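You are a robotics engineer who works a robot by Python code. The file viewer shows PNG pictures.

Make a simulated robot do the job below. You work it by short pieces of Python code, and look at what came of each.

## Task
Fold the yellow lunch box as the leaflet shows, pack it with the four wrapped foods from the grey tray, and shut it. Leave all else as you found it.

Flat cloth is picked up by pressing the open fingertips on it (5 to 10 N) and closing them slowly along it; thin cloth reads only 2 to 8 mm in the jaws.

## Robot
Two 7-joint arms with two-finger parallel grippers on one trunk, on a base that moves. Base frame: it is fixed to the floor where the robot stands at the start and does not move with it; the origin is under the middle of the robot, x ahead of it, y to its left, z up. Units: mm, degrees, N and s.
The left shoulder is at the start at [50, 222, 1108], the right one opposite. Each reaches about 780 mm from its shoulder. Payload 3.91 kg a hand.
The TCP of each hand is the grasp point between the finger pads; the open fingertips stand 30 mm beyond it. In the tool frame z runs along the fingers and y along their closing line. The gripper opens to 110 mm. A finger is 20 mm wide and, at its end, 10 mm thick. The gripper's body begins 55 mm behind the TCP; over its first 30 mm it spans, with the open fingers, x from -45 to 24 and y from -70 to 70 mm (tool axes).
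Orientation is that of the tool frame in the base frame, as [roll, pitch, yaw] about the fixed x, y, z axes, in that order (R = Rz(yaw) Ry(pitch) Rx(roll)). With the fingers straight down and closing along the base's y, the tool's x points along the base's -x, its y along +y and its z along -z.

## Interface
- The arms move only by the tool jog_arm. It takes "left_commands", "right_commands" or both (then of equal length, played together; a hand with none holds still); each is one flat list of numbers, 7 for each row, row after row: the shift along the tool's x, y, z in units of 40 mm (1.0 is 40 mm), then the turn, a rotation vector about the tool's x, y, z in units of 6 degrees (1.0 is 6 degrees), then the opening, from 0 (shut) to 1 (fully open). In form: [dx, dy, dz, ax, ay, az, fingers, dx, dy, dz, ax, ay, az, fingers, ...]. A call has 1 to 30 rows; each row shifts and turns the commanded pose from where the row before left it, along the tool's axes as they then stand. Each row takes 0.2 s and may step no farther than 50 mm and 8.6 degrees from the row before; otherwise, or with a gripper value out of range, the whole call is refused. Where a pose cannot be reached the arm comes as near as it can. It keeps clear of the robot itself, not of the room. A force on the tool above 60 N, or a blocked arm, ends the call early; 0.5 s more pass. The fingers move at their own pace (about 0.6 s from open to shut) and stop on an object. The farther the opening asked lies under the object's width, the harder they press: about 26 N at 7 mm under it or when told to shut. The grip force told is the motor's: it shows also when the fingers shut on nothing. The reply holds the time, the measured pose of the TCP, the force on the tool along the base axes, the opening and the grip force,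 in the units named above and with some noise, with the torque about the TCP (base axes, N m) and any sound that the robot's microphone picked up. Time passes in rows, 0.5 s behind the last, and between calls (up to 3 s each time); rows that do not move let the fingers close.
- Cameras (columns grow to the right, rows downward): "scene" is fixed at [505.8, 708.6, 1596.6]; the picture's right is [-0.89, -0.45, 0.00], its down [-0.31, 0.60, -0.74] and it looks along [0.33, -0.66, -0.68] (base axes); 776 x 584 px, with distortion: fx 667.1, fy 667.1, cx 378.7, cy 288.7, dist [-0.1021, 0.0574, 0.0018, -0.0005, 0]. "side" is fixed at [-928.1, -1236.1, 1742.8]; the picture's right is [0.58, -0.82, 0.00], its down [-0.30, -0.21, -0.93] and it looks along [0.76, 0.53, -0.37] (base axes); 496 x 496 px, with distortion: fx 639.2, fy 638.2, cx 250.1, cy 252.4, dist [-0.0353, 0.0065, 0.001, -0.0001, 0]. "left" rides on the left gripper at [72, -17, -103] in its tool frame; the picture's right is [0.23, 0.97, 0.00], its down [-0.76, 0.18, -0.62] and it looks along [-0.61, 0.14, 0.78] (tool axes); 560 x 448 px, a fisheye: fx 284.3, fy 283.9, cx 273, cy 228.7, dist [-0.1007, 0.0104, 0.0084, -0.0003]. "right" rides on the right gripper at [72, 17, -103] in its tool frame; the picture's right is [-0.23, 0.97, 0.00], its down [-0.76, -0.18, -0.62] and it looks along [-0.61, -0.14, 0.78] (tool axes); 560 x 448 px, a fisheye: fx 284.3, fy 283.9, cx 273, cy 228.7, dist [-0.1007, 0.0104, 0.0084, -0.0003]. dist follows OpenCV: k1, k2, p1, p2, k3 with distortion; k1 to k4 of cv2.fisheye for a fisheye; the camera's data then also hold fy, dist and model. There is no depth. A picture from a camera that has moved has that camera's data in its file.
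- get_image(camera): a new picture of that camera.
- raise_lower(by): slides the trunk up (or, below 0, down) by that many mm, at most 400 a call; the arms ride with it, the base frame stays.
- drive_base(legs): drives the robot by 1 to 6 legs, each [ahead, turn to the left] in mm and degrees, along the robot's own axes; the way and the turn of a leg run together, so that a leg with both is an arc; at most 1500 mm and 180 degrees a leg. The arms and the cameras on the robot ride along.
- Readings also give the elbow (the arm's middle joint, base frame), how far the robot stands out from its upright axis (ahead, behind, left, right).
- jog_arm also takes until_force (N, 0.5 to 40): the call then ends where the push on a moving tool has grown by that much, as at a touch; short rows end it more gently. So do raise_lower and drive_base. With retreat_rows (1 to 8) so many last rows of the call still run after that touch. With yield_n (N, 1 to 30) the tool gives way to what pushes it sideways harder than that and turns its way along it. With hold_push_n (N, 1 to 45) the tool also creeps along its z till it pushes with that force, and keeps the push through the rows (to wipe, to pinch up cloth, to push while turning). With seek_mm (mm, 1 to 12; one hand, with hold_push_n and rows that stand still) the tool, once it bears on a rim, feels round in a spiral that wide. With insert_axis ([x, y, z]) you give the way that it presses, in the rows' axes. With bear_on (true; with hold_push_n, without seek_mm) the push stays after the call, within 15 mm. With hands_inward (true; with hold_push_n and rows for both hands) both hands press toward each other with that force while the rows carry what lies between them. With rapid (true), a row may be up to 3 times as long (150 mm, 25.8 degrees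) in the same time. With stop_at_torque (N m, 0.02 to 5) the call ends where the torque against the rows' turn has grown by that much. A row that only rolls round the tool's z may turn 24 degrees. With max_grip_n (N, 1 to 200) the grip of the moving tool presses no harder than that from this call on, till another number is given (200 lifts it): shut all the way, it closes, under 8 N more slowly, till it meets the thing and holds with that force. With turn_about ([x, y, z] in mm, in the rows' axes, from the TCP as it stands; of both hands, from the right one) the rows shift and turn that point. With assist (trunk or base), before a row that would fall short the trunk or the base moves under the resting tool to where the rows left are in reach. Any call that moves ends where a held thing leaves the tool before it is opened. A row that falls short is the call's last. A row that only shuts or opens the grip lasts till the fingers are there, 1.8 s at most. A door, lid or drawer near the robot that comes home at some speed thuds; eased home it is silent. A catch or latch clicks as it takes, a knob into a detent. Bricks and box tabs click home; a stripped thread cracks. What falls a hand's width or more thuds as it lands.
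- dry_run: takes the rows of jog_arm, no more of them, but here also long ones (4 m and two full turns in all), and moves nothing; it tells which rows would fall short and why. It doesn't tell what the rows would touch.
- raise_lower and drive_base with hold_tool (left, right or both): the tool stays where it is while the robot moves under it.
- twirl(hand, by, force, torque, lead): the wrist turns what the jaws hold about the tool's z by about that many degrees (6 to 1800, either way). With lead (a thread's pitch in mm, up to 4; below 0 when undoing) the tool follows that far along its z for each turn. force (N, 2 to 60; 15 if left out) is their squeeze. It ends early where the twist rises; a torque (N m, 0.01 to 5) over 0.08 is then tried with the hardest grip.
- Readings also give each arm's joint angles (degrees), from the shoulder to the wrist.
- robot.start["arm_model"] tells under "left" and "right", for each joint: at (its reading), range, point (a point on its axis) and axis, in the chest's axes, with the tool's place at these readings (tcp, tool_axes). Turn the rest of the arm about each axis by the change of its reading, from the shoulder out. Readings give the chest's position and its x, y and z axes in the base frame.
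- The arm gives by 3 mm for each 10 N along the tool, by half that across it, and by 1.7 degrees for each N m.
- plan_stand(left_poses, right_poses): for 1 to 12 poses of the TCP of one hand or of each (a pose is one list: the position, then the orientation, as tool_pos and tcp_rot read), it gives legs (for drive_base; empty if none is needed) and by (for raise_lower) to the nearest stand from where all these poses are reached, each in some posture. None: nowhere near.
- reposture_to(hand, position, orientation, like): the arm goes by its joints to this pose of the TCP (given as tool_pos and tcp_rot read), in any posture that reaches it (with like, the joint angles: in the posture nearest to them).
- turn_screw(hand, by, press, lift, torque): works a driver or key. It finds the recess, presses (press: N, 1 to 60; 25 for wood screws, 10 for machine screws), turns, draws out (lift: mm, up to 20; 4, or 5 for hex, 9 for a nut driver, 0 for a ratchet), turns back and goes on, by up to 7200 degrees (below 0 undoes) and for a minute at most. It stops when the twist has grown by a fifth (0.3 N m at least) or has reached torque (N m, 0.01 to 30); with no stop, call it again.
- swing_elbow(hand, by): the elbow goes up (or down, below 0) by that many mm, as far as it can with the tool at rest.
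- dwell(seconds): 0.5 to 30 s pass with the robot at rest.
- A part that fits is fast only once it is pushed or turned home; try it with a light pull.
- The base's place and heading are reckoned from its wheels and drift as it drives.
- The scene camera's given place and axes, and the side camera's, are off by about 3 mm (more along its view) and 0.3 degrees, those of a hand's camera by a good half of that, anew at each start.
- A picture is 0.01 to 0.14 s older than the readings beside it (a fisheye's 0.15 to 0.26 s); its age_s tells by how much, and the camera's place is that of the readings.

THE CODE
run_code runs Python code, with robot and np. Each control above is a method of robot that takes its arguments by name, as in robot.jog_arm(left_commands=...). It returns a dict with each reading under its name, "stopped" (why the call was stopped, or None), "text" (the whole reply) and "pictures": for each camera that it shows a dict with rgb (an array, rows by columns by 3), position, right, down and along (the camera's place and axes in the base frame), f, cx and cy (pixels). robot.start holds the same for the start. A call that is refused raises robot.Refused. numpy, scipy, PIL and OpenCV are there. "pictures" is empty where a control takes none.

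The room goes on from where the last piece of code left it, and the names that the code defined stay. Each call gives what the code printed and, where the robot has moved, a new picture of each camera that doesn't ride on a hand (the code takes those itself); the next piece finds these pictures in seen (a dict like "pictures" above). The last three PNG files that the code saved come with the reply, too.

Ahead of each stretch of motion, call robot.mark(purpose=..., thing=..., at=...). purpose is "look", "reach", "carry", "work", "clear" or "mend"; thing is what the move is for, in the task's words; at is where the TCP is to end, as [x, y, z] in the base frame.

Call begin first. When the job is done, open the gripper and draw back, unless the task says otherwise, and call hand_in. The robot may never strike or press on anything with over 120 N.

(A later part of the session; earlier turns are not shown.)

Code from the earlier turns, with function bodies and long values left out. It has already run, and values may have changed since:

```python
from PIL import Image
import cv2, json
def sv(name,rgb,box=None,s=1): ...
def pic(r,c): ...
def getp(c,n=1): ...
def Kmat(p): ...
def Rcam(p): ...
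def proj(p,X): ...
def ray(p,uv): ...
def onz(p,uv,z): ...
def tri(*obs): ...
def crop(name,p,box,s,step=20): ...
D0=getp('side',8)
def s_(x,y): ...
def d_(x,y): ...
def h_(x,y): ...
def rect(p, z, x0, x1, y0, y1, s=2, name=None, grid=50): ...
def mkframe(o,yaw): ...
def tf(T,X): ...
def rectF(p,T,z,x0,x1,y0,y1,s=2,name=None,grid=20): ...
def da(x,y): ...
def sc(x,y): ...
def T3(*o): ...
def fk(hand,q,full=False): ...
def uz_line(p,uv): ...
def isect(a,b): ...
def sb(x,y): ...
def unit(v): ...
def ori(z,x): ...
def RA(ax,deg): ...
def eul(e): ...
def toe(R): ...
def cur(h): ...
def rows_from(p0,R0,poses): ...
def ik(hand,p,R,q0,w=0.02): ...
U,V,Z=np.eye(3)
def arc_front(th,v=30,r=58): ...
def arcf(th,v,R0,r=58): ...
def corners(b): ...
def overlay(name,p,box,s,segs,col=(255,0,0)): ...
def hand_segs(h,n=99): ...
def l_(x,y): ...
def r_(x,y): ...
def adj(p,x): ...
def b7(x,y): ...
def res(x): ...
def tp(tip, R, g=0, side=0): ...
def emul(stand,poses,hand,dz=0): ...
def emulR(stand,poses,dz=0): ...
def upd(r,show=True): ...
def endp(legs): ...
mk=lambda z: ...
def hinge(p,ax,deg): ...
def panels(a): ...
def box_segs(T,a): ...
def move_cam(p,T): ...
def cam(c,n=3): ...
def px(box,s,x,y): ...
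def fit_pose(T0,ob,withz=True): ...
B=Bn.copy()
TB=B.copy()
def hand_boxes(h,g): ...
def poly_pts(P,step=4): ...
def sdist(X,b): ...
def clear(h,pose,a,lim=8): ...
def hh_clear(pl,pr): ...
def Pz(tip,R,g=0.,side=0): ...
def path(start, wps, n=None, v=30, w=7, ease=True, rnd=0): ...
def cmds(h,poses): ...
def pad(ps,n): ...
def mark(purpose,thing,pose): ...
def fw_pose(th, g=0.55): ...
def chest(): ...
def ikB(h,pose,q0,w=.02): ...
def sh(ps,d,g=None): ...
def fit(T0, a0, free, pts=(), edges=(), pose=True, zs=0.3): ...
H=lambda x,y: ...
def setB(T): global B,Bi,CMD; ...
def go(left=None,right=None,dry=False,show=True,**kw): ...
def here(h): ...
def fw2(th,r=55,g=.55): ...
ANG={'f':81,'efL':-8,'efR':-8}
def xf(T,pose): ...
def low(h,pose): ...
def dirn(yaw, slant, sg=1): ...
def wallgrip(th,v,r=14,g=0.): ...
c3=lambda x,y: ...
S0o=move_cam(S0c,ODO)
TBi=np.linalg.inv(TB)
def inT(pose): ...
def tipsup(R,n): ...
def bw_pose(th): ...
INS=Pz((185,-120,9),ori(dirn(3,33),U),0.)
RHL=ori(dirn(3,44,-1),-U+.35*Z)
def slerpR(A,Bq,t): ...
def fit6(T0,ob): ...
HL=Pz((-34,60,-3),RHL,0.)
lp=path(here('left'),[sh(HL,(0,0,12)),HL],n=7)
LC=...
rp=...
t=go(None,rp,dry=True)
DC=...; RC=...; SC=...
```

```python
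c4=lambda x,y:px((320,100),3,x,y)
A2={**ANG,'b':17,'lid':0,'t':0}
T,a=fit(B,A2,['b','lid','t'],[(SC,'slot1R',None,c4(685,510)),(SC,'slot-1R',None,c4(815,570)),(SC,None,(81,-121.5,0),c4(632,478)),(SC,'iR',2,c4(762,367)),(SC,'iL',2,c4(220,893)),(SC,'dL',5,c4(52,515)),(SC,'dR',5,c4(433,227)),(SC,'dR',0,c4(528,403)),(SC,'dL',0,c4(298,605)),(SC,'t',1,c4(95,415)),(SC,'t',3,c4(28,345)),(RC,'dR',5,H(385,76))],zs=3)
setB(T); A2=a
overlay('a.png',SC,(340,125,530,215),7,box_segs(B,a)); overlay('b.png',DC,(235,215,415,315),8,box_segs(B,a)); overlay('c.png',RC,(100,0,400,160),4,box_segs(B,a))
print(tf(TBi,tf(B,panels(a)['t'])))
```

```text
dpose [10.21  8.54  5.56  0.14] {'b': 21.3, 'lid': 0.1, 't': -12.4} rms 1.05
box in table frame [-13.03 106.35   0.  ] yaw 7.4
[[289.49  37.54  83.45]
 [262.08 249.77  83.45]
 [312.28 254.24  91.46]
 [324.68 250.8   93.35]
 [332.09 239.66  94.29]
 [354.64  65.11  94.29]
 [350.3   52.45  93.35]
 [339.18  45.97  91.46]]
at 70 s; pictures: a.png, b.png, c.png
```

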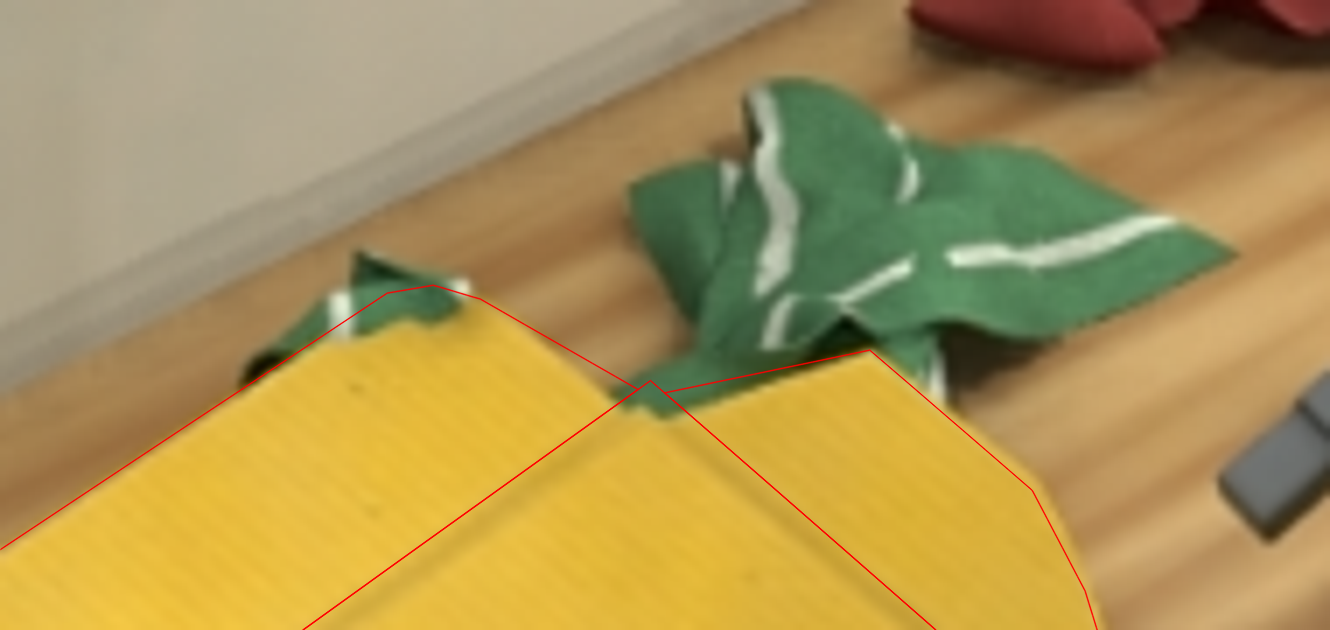

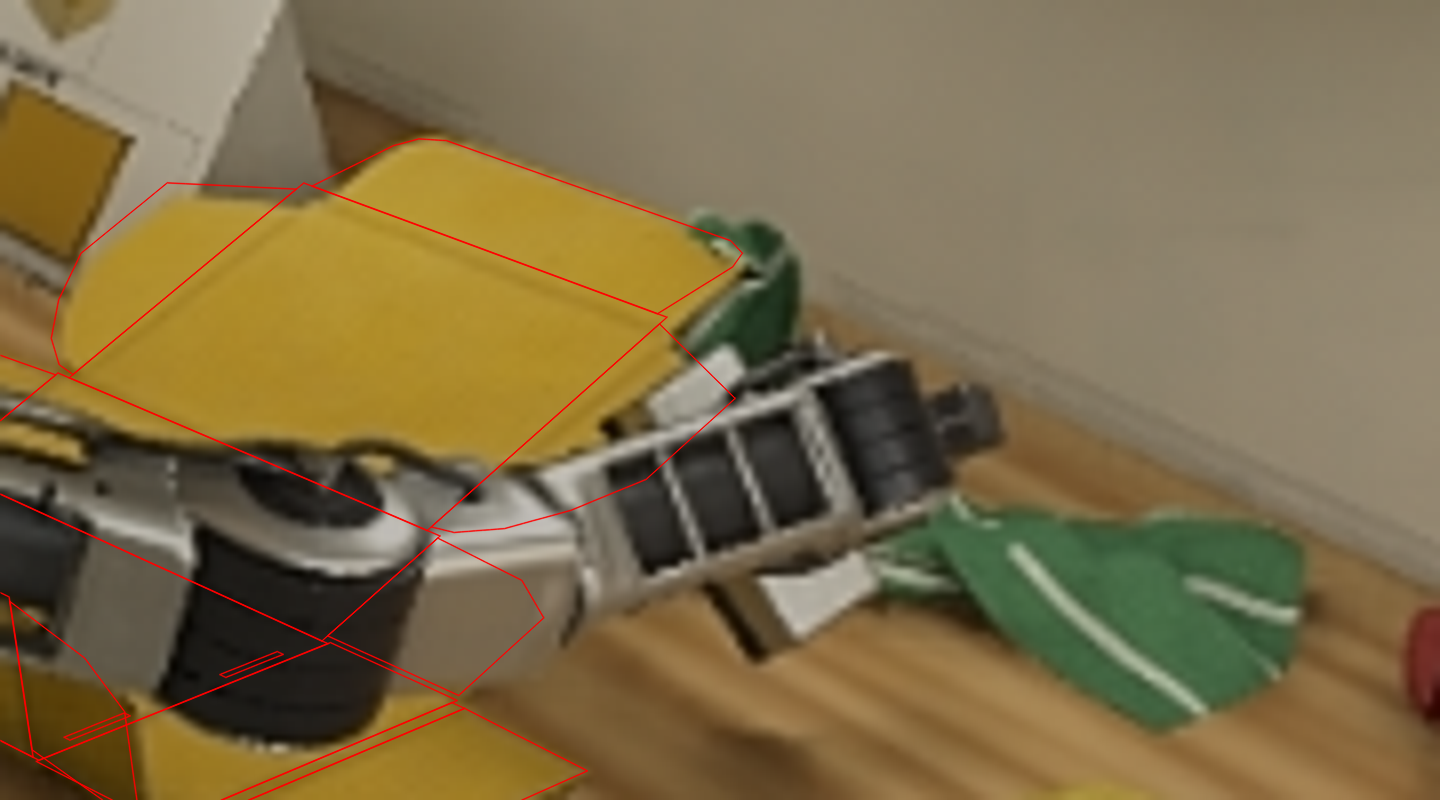

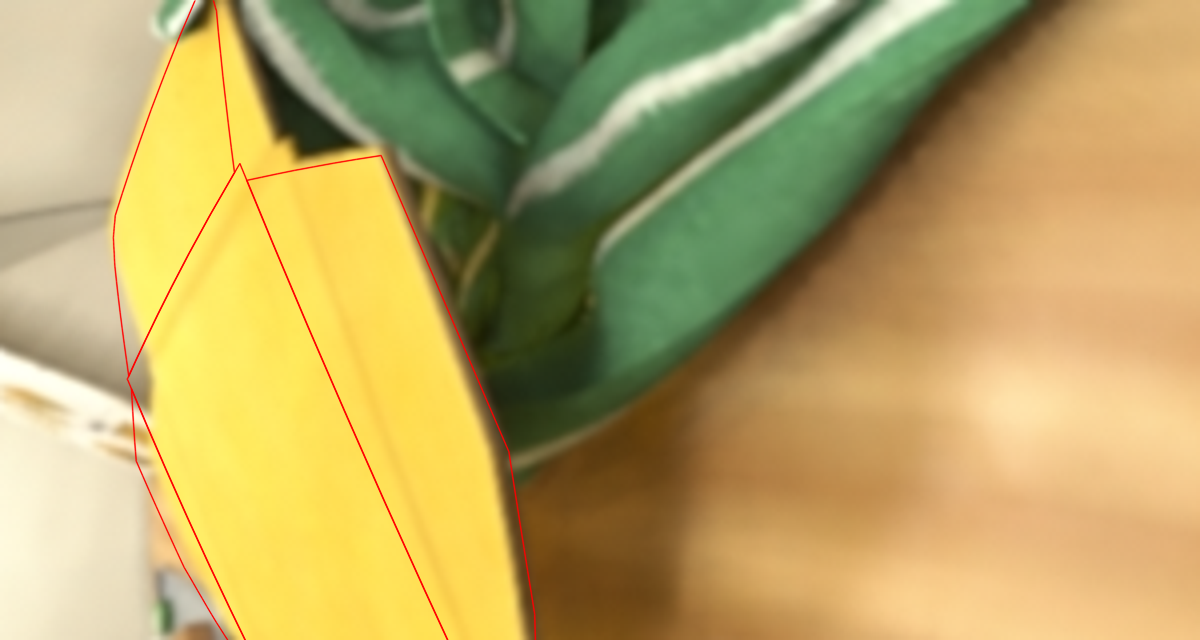

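```python
sa=lambda x,y:px((340,125),7,x,y); db=lambda x,y:px((235,215),8,x,y); rc=lambda x,y:px((100,0),4,x,y)
for o in [((SC,sa(360,252)),(DC,db(755,218))),((SC,sa(462,292)),(DC,db(735,252))),((SC,sa(462,292)),(RC,rc(168,25))),((SC,sa(342,330)),(DC,db(697,215))),((SC,sa(1238,253)),(DC,db(1165,730))),((SC,sa(665,418)),(RC,rc(295,160)))]:
    X,e=tri(*o); print(tf(TBi,X),e)
A2={**ANG,'b':18,'lid':0,'t':0,'dR':12}
print(tf(TBi,tf(B,panels(A2)['t']))[[0,5,6,7]])
overlay('a.png',SC,(340,125,530,215),7,box_segs(B,A2)); overlay('b.png',DC,(235,215,415,315),8,box_segs(B,A2))
q=[75,15,-80,40,-100,20,0]
for tip,yw,sl in [((368,78,94),78,22),((365,78,94),72,25),((385,-130,70),88,20),((395,-140,60),90,22)]:
    ps=inT(Pz(tip,ori(dirn(yw,sl),Z),.7)); qq,e=ikB('right',ps,q); print(round(e,1),qq.round(),clear('right',ps,A2,8))
```

```text
[366.7   63.82 101.76] [0.5, 0.3]
[342.79  49.73  94.99] [0.8, 0.4]
[338.11  54.76 100.1 ] [1.2, 1.8]
[350.96  86.43  97.47] [1.9, 0.9]
[ 306.79 -255.74   -3.18] [0.5, 0.4]
[288.54  27.64  71.36] [0.4, 0.8]
[[294.05  38.12  70.61]
 [356.7   65.37  91.93]
 [352.58  52.74  90.08]
 [341.9   46.32  86.37]]
0.0 [  76.    2.  -75.   34. -154.   26.   48.] ['tip-/t -5', 'fin-/t 7']
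0.0 [  79.    5.  -81.   34. -131.   23.   31.] ['tip-/t -4']
0.0 [  69.   19.  -60.   36. -153.   20.   36.] []
0.1 [  75.   15.  -76.   22. -137.   14.   34.] []
at 70 s; pictures: a.png, b.png
```

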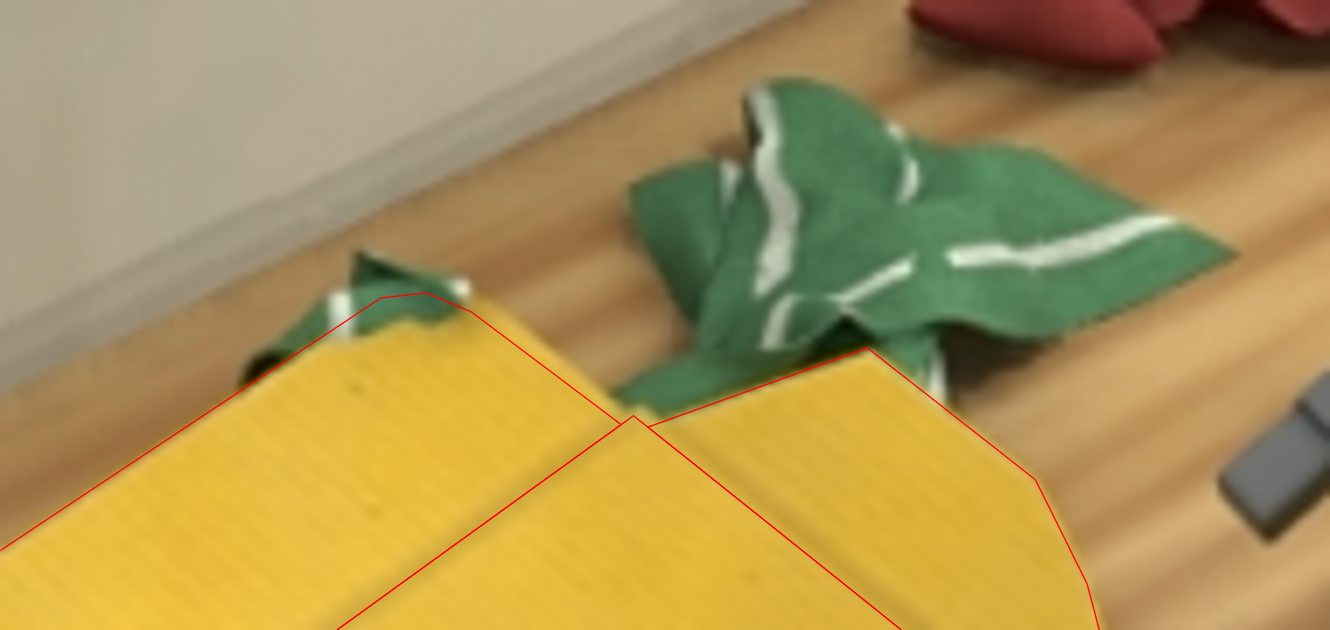

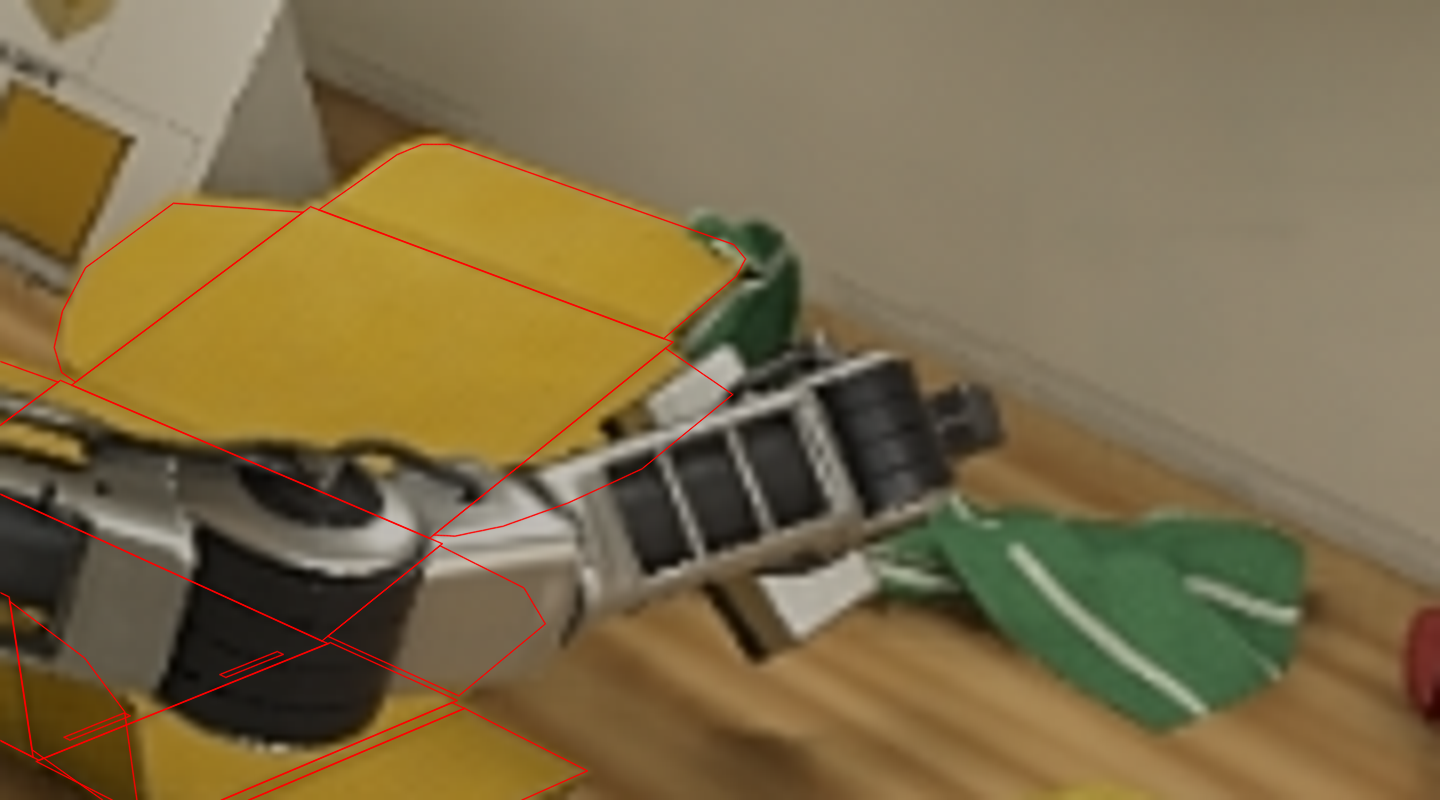

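```python
Rg=ori(dirn(74,22),Z); CG=inT(Pz((374,76,99),Rg,.8))
hr=here('right')
W1=inT(Pz((250,-50,120),slerpR((TBi@B)[:3,:3]@hr[1],Rg,.45),.3)); W2=inT(Pz((350,62,130),Rg,.8))
rp=path(hr,[W1,W2,CG],v=26,rnd=.6)
print([c for p in rp[:-2] for c in clear('right',p,A2,6)])
t=go(None,rp,dry=True)
if 'every' in t:
    mark('mend','green cloth',CG); go(None,rp)
    RC=cam('right'); SC=cam('scene'); overlay('a.png',RC,(0,0,560,448),2,box_segs(B,A2)); overlay('b.png',SC,(340,105,530,215),7,box_segs(B,A2))
```

```text
[]
13 rows: every row is in reach
t=72.9 stop=None
 l tip(B)=[-36.7  56.2   5.9] F(B)=[ 2.9  3.4 14.9] T=[-0.09 -0.15  0.07] open=0.0 gf=20.7 q=[  67   54  -86  119  -88   41 -109]
 r tip(B)=[380.  -77.9  97.1] F(B)=[-0.2  1.9 -0.4] T=[-0.02 -0.01  0.01] open=88.4 gf=0.0 q=[  82    3  -94   30 -132   18   46]
  > right joints allow a turn about the tool's z of: [160.0, -260.0]
   right meas-cmd [ 0.   1.9 -1.9] [ 0.1  0.1 -0.2]
at 73 s; pictures: scene, side, a.png, b.png
```

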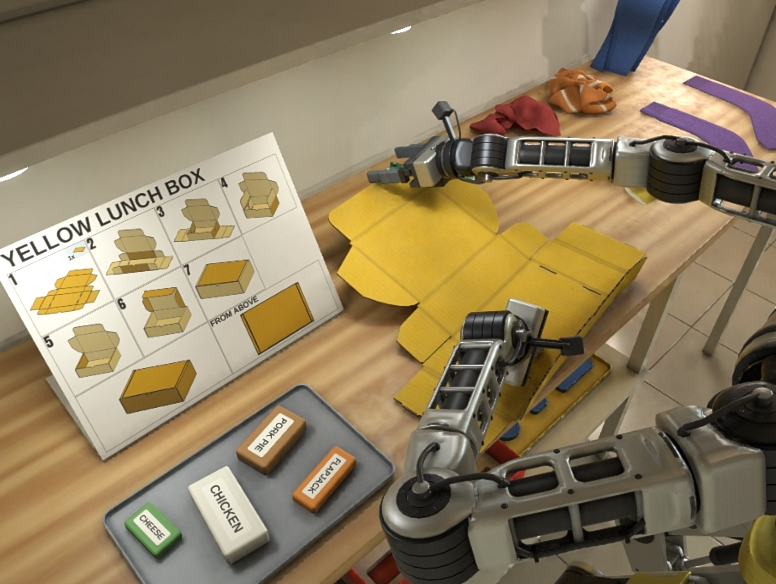

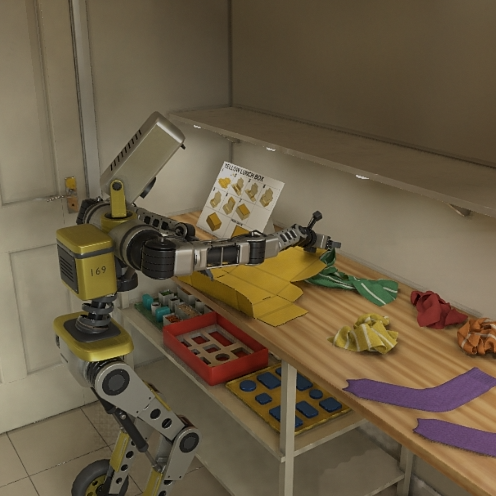

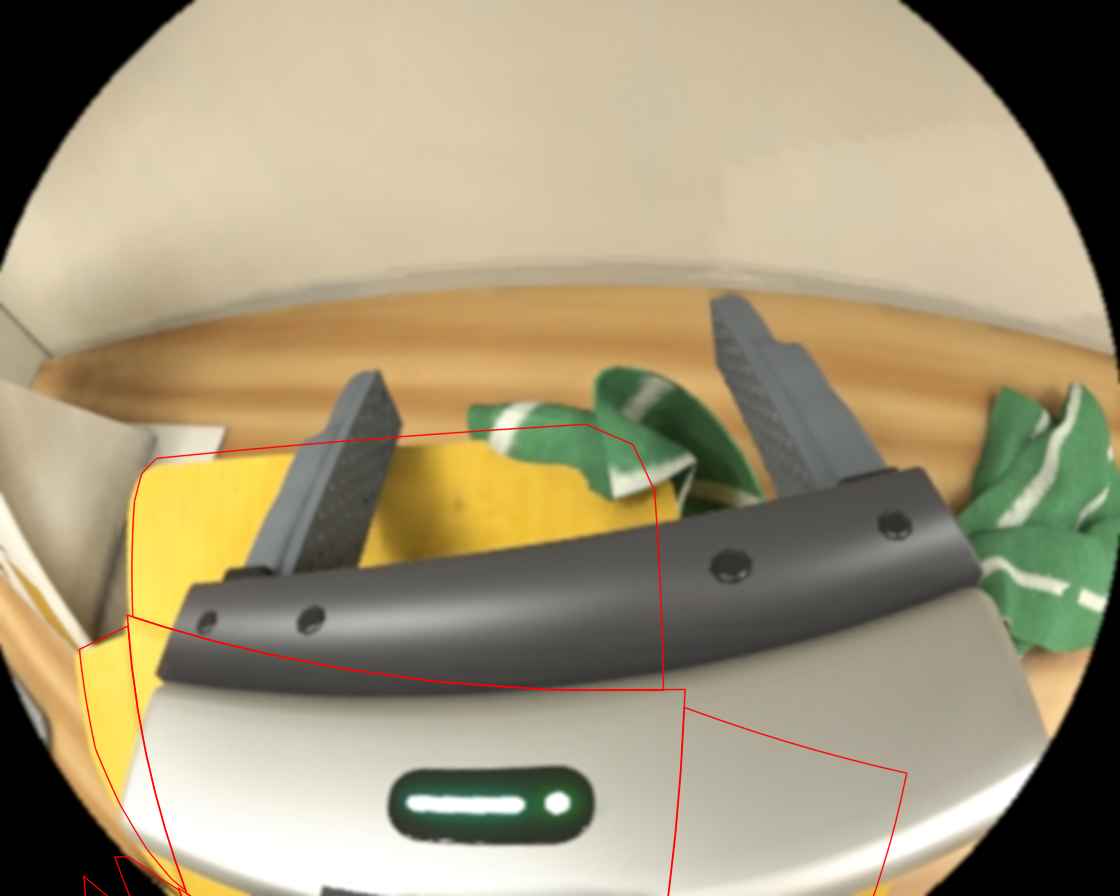

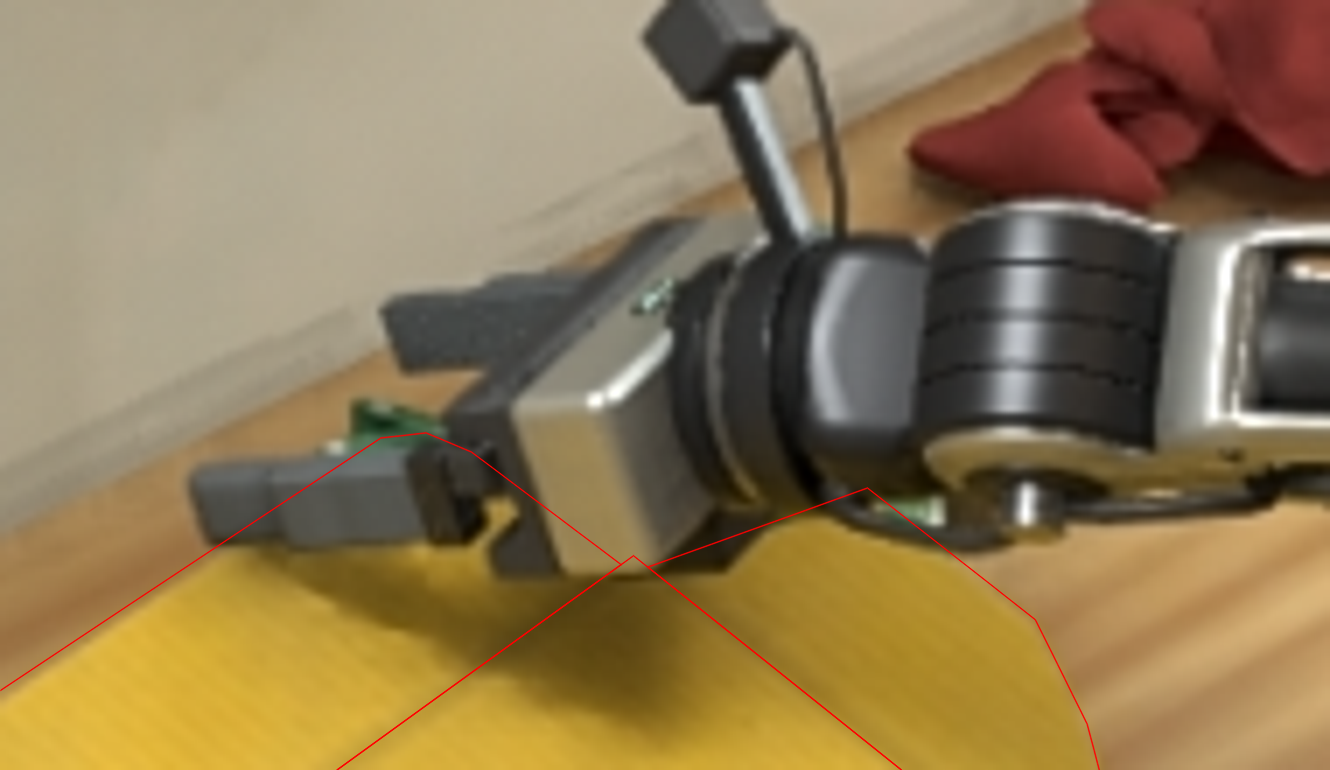

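```python
G1=sh(CG,(0,-3,-3),.5); G2=sh(G1,(0,0,0),0.)
U1=inT(Pz((380,50,108),ori(dirn(78,20),Z),0.)); U2=inT(Pz((385,-10,105),ori(dirn(80,20),Z),0.))
rp=[G1,sh(G1,(0,0,0),.25),G2,G2,G2]+path(G2,[U1,U2],v=16,rnd=.5)
t=go(None,rp,dry=True)
if 'every' in t:
    mark('mend','green cloth',U2); go(None,rp)
    RC=cam('right'); SC=cam('scene'); DC=cam('side'); overlay('a.png',RC,(0,0,560,448),2,box_segs(B,A2)); overlay('b.png',SC,(320,85,560,235),5,box_segs(B,A2)); overlay('c.png',DC,(235,205,415,315),7,box_segs(B,A2))
```

```text
12 rows: every row is in reach
t=77.4 stop=None
 l tip(B)=[-38.8  52.    5.3] F(B)=[ 2.6 -3.3 14.8] T=[-0.26 -0.15 -0.03] open=0.0 gf=20.3 q=[  67   54  -86  119  -87   41 -110]
 r tip(B)=[ 376.4 -165.   104.2] F(B)=[-4.5  3.5 -2.4] T=[0.03 0.1  0.03] open=3.1 gf=26.7 q=[  82   14  -94   39 -146   19   60]
  > right joints allow a turn about the tool's z of: [160.0, -300.0]
   right meas-cmd [-3.5  1.3 -0.9] [ 0.2 -0.3  0.1]
at 78 s; pictures: scene, side, a.png, b.png, c.png
```

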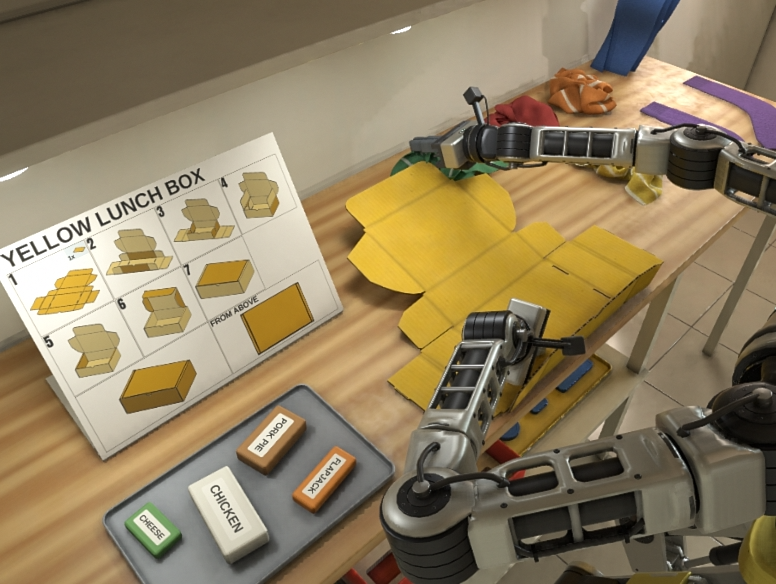

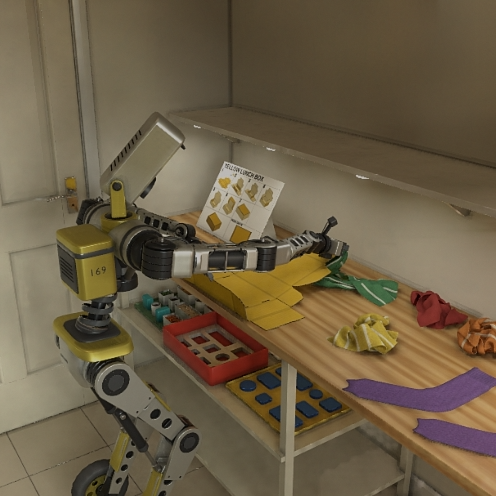

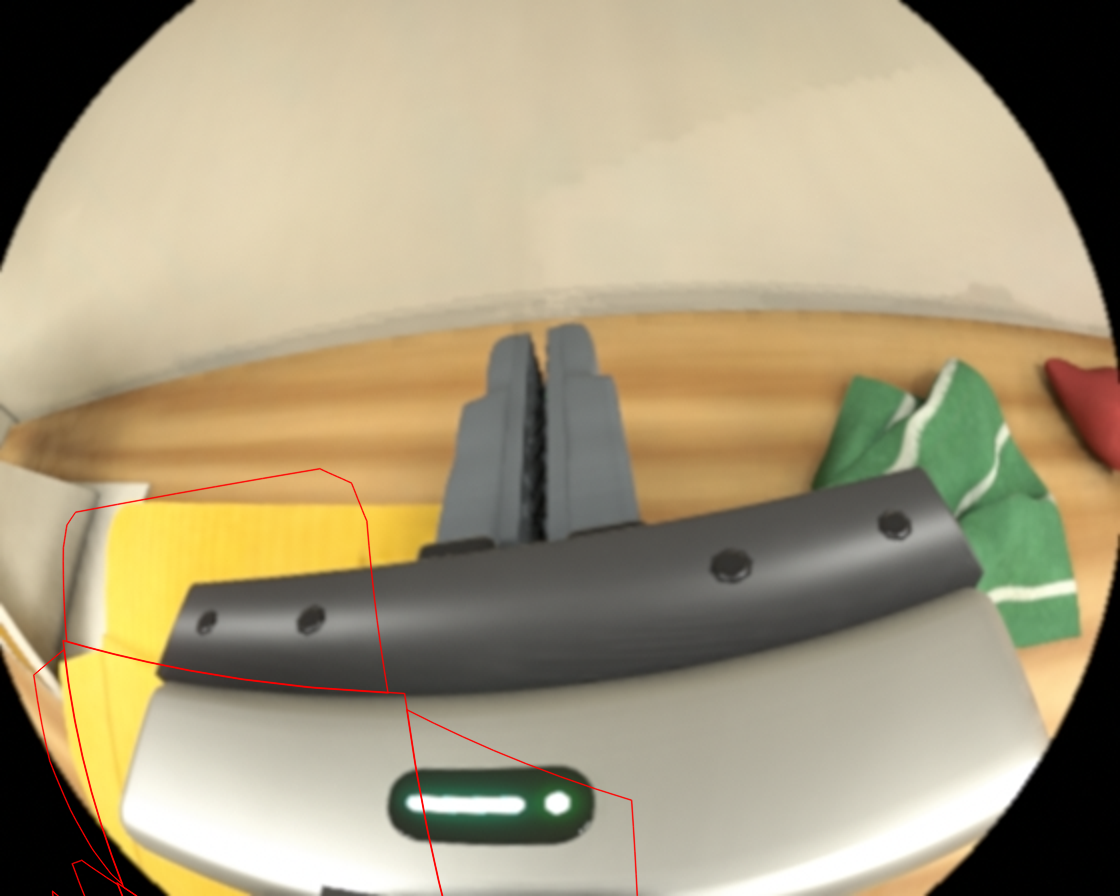

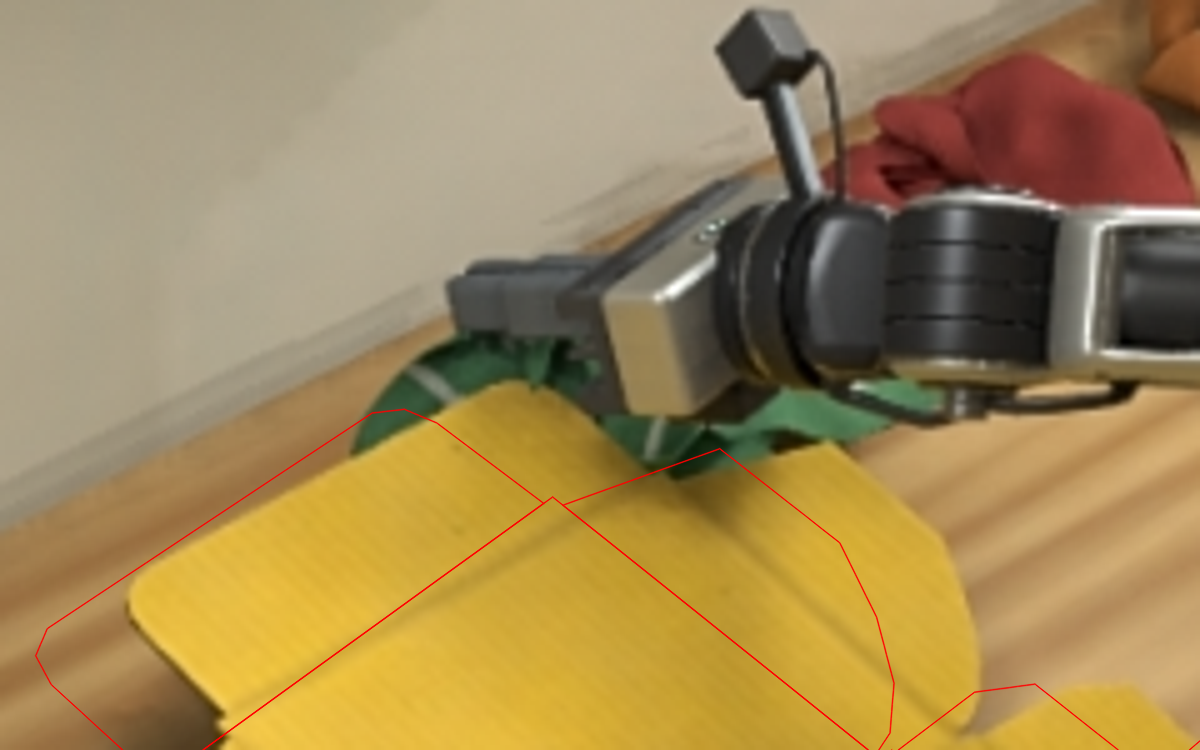

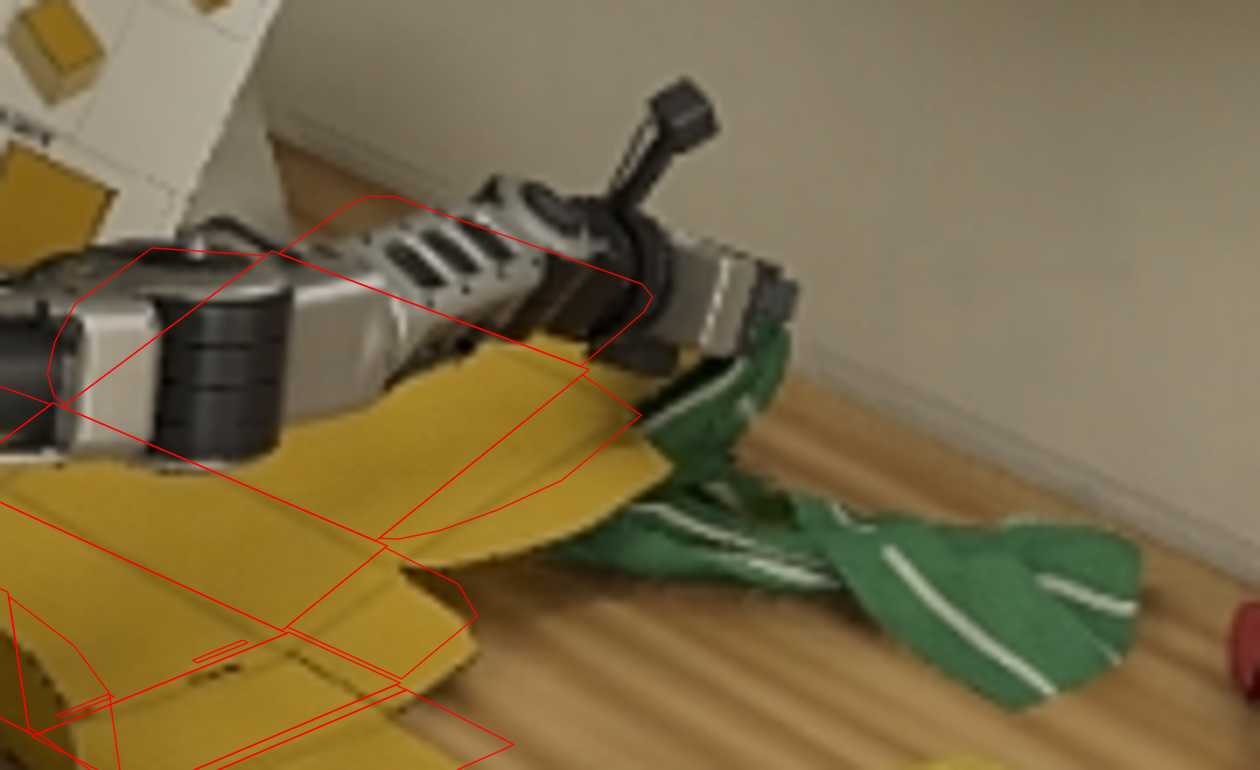

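```python
V1=inT(Pz((404,-6,109),ori(dirn(80,15),Z),0.))
rp=path(here('right'),[V1],n=8,ease=False)
t=go(None,rp,dry=True)
if 'every' in t:
    mark('mend','green cloth',V1); go(None,rp,until_force=9)
    RC=cam('right'); SC=cam('scene',6); DC=cam('side'); overlay('a.png',RC,(0,0,560,448),2,[]); crop('b.png',SC,(370,115,480,200),10); overlay('c.png',DC,(235,205,415,315),7,[])
```

```text
8 rows: every row is in reach
t=80.4 stop=None
 l tip(B)=[-36.7  53.6   5.8] F(B)=[ 2.7 -3.3 13.5] T=[-0.3  -0.18 -0.01] open=0.0 gf=20.5 q=[  67   54  -86  119  -87   40 -110]
 r tip(B)=[ 397.8 -166.5  108.4] F(B)=[ 0.   0.7 -0.4] T=[ 0.01  0.05 -0.03] open=2.8 gf=26.0 q=[  80    4  -94   20 -145    8   58]
  > right joints allow a turn about the tool's z of: [180.0, -290.0]
   right meas-cmd [-1.3 -1.6 -0.5] [-0.2  0.1  0. ]
at 80 s; pictures: scene, side, a.png, b.png, c.png
```

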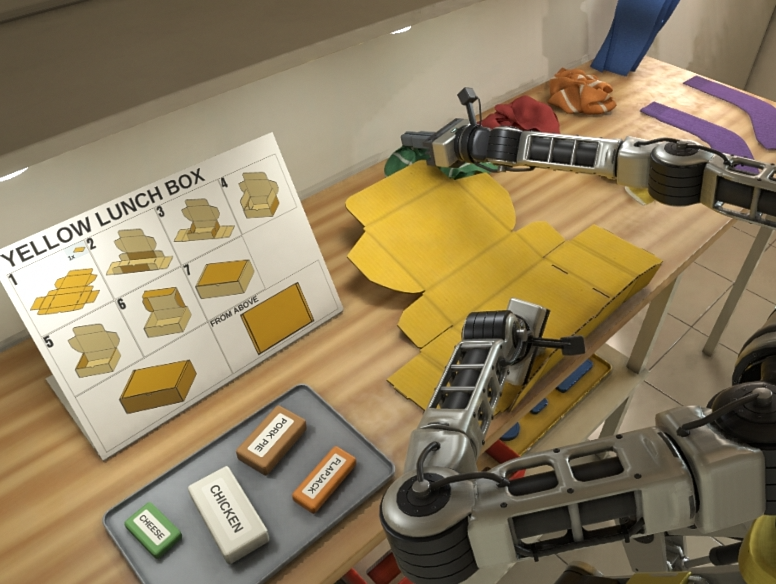

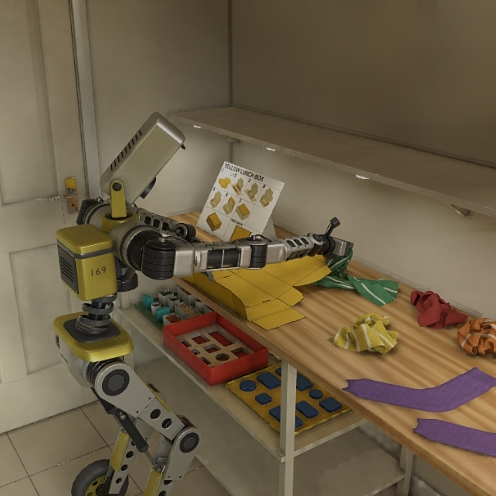

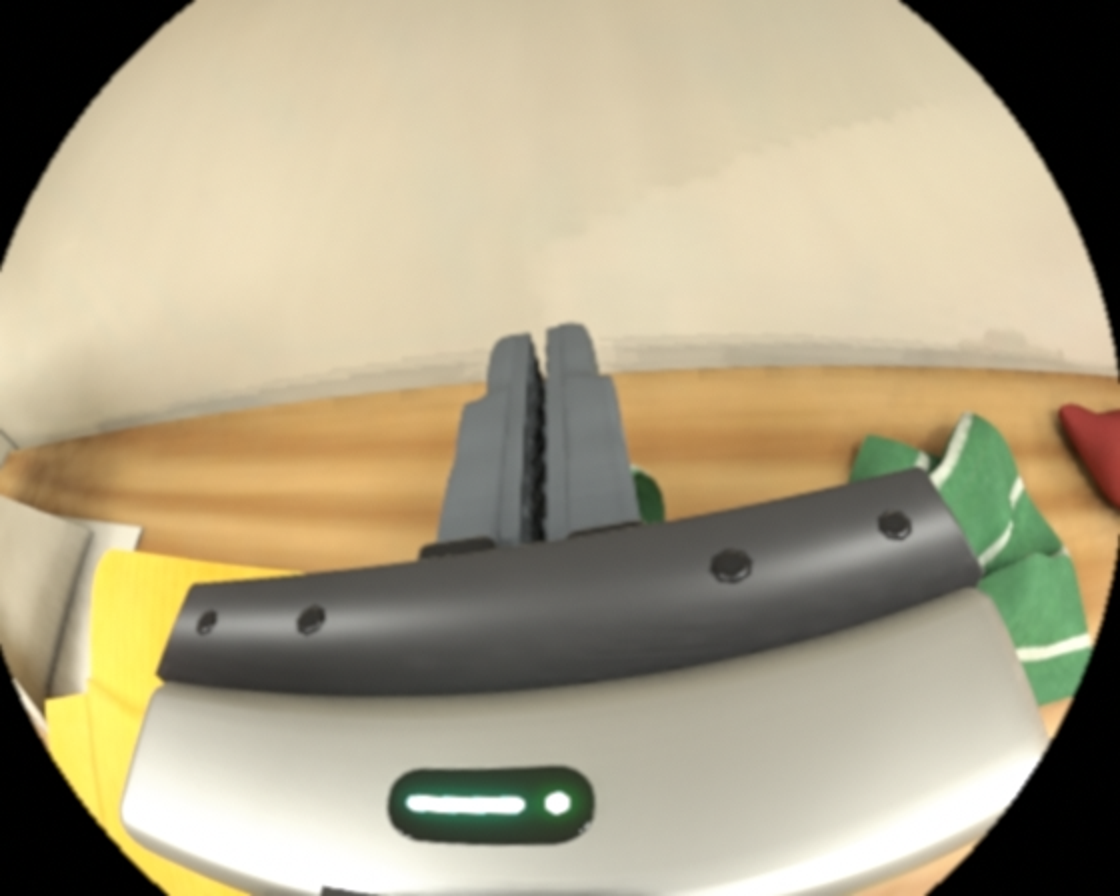

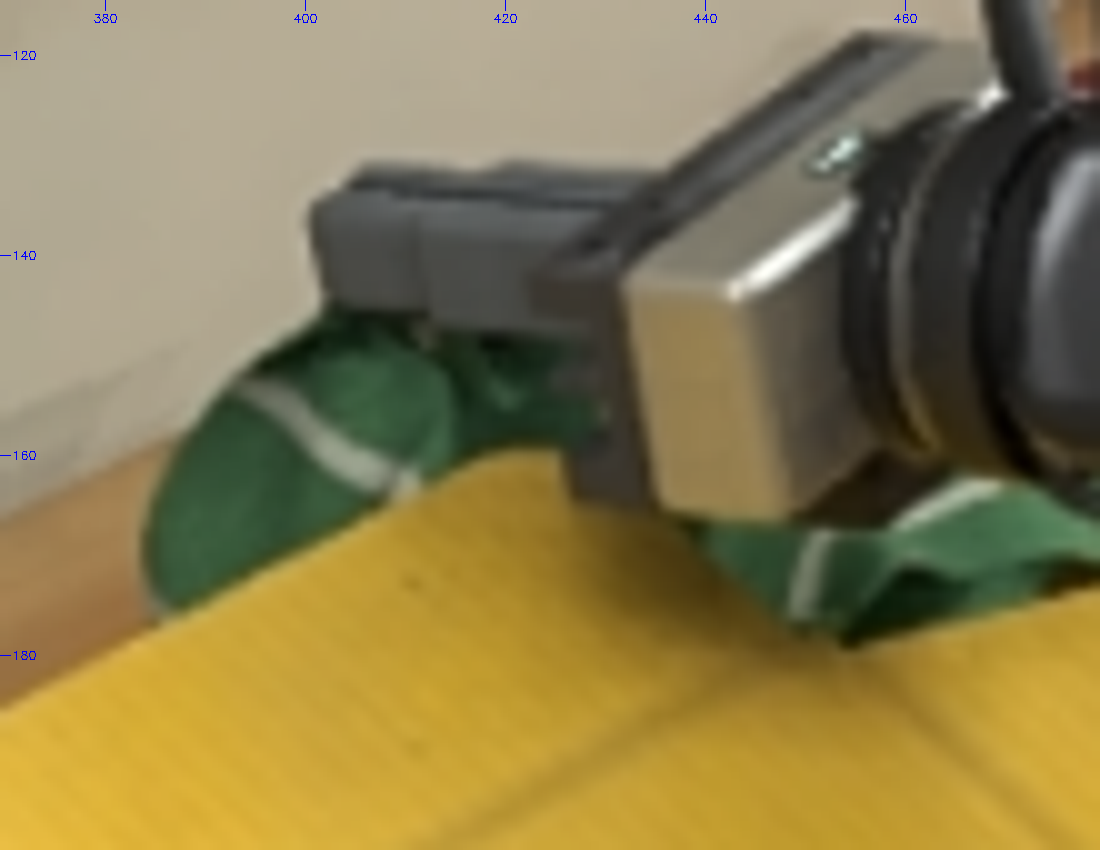

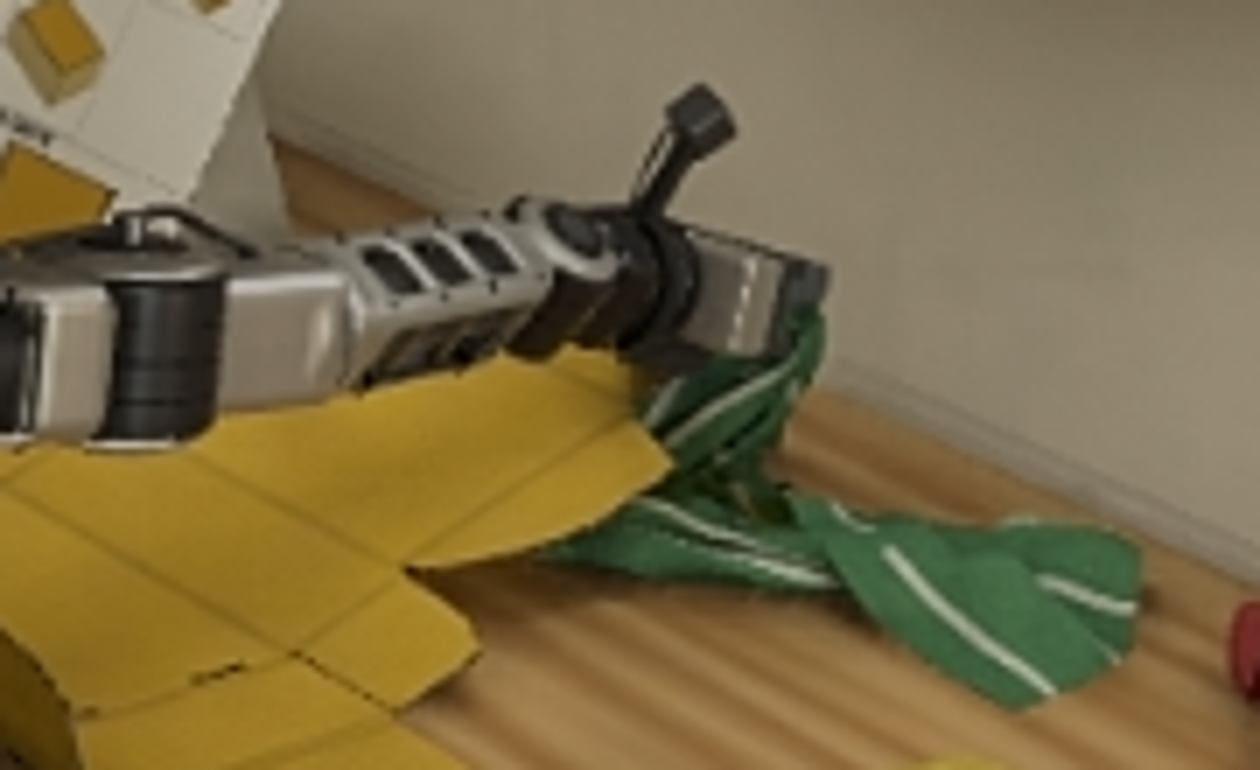

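```python
V2=inT(Pz((402,-80,100),ori(dirn(84,16),Z),0.)); V3=inT(Pz((400,-185,95),ori(dirn(90,20),Z),0.))
rp=path(here('right'),[V2,V3],v=22,rnd=.5)
t=go(None,rp,dry=True)
if 'every' in t:
    mark('mend','green cloth',V3); go(None,rp)
    RC=cam('right'); SC=cam('scene',6); DC=cam('side',4)
    a1=rectF(S0o,TB,0,200,520,-330,110,2); a2=rectF(SC,TB,0,200,520,-330,110,2); Image.fromarray(np.vstack([a1,a2])).save('a.png')
    Image.fromarray(np.vstack([cv2.resize(p['rgb'][225:325,290:450],None,fx=6,fy=6,interpolation=cv2.INTER_CUBIC) for p in (D0,DC)])).save('b.png')
```

```text
10 rows: every row is in reach
t=82.9 stop=None
 l tip(B)=[-36.9  53.7   5.8] F(B)=[ 2.  -2.5 14.6] T=[-0.31 -0.12  0.04] open=0.0 gf=20.6 q=[  68   54  -88  119  -87   40 -110]
 r tip(B)=[ 370.6 -342.4   94.4] F(B)=[-0.2 -0.4 -0.9] T=[ 0.02 -0.01  0.04] open=2.8 gf=26.0 q=[  84   20 -108   25 -109    8   36]
  > right joints allow a turn about the tool's z of: [190.0, -300.0]
   right meas-cmd [-1.8 -0.7 -0.7] [ 0.  -0.2  0.2]
at 83 s; pictures: scene, side, a.png, b.png
```

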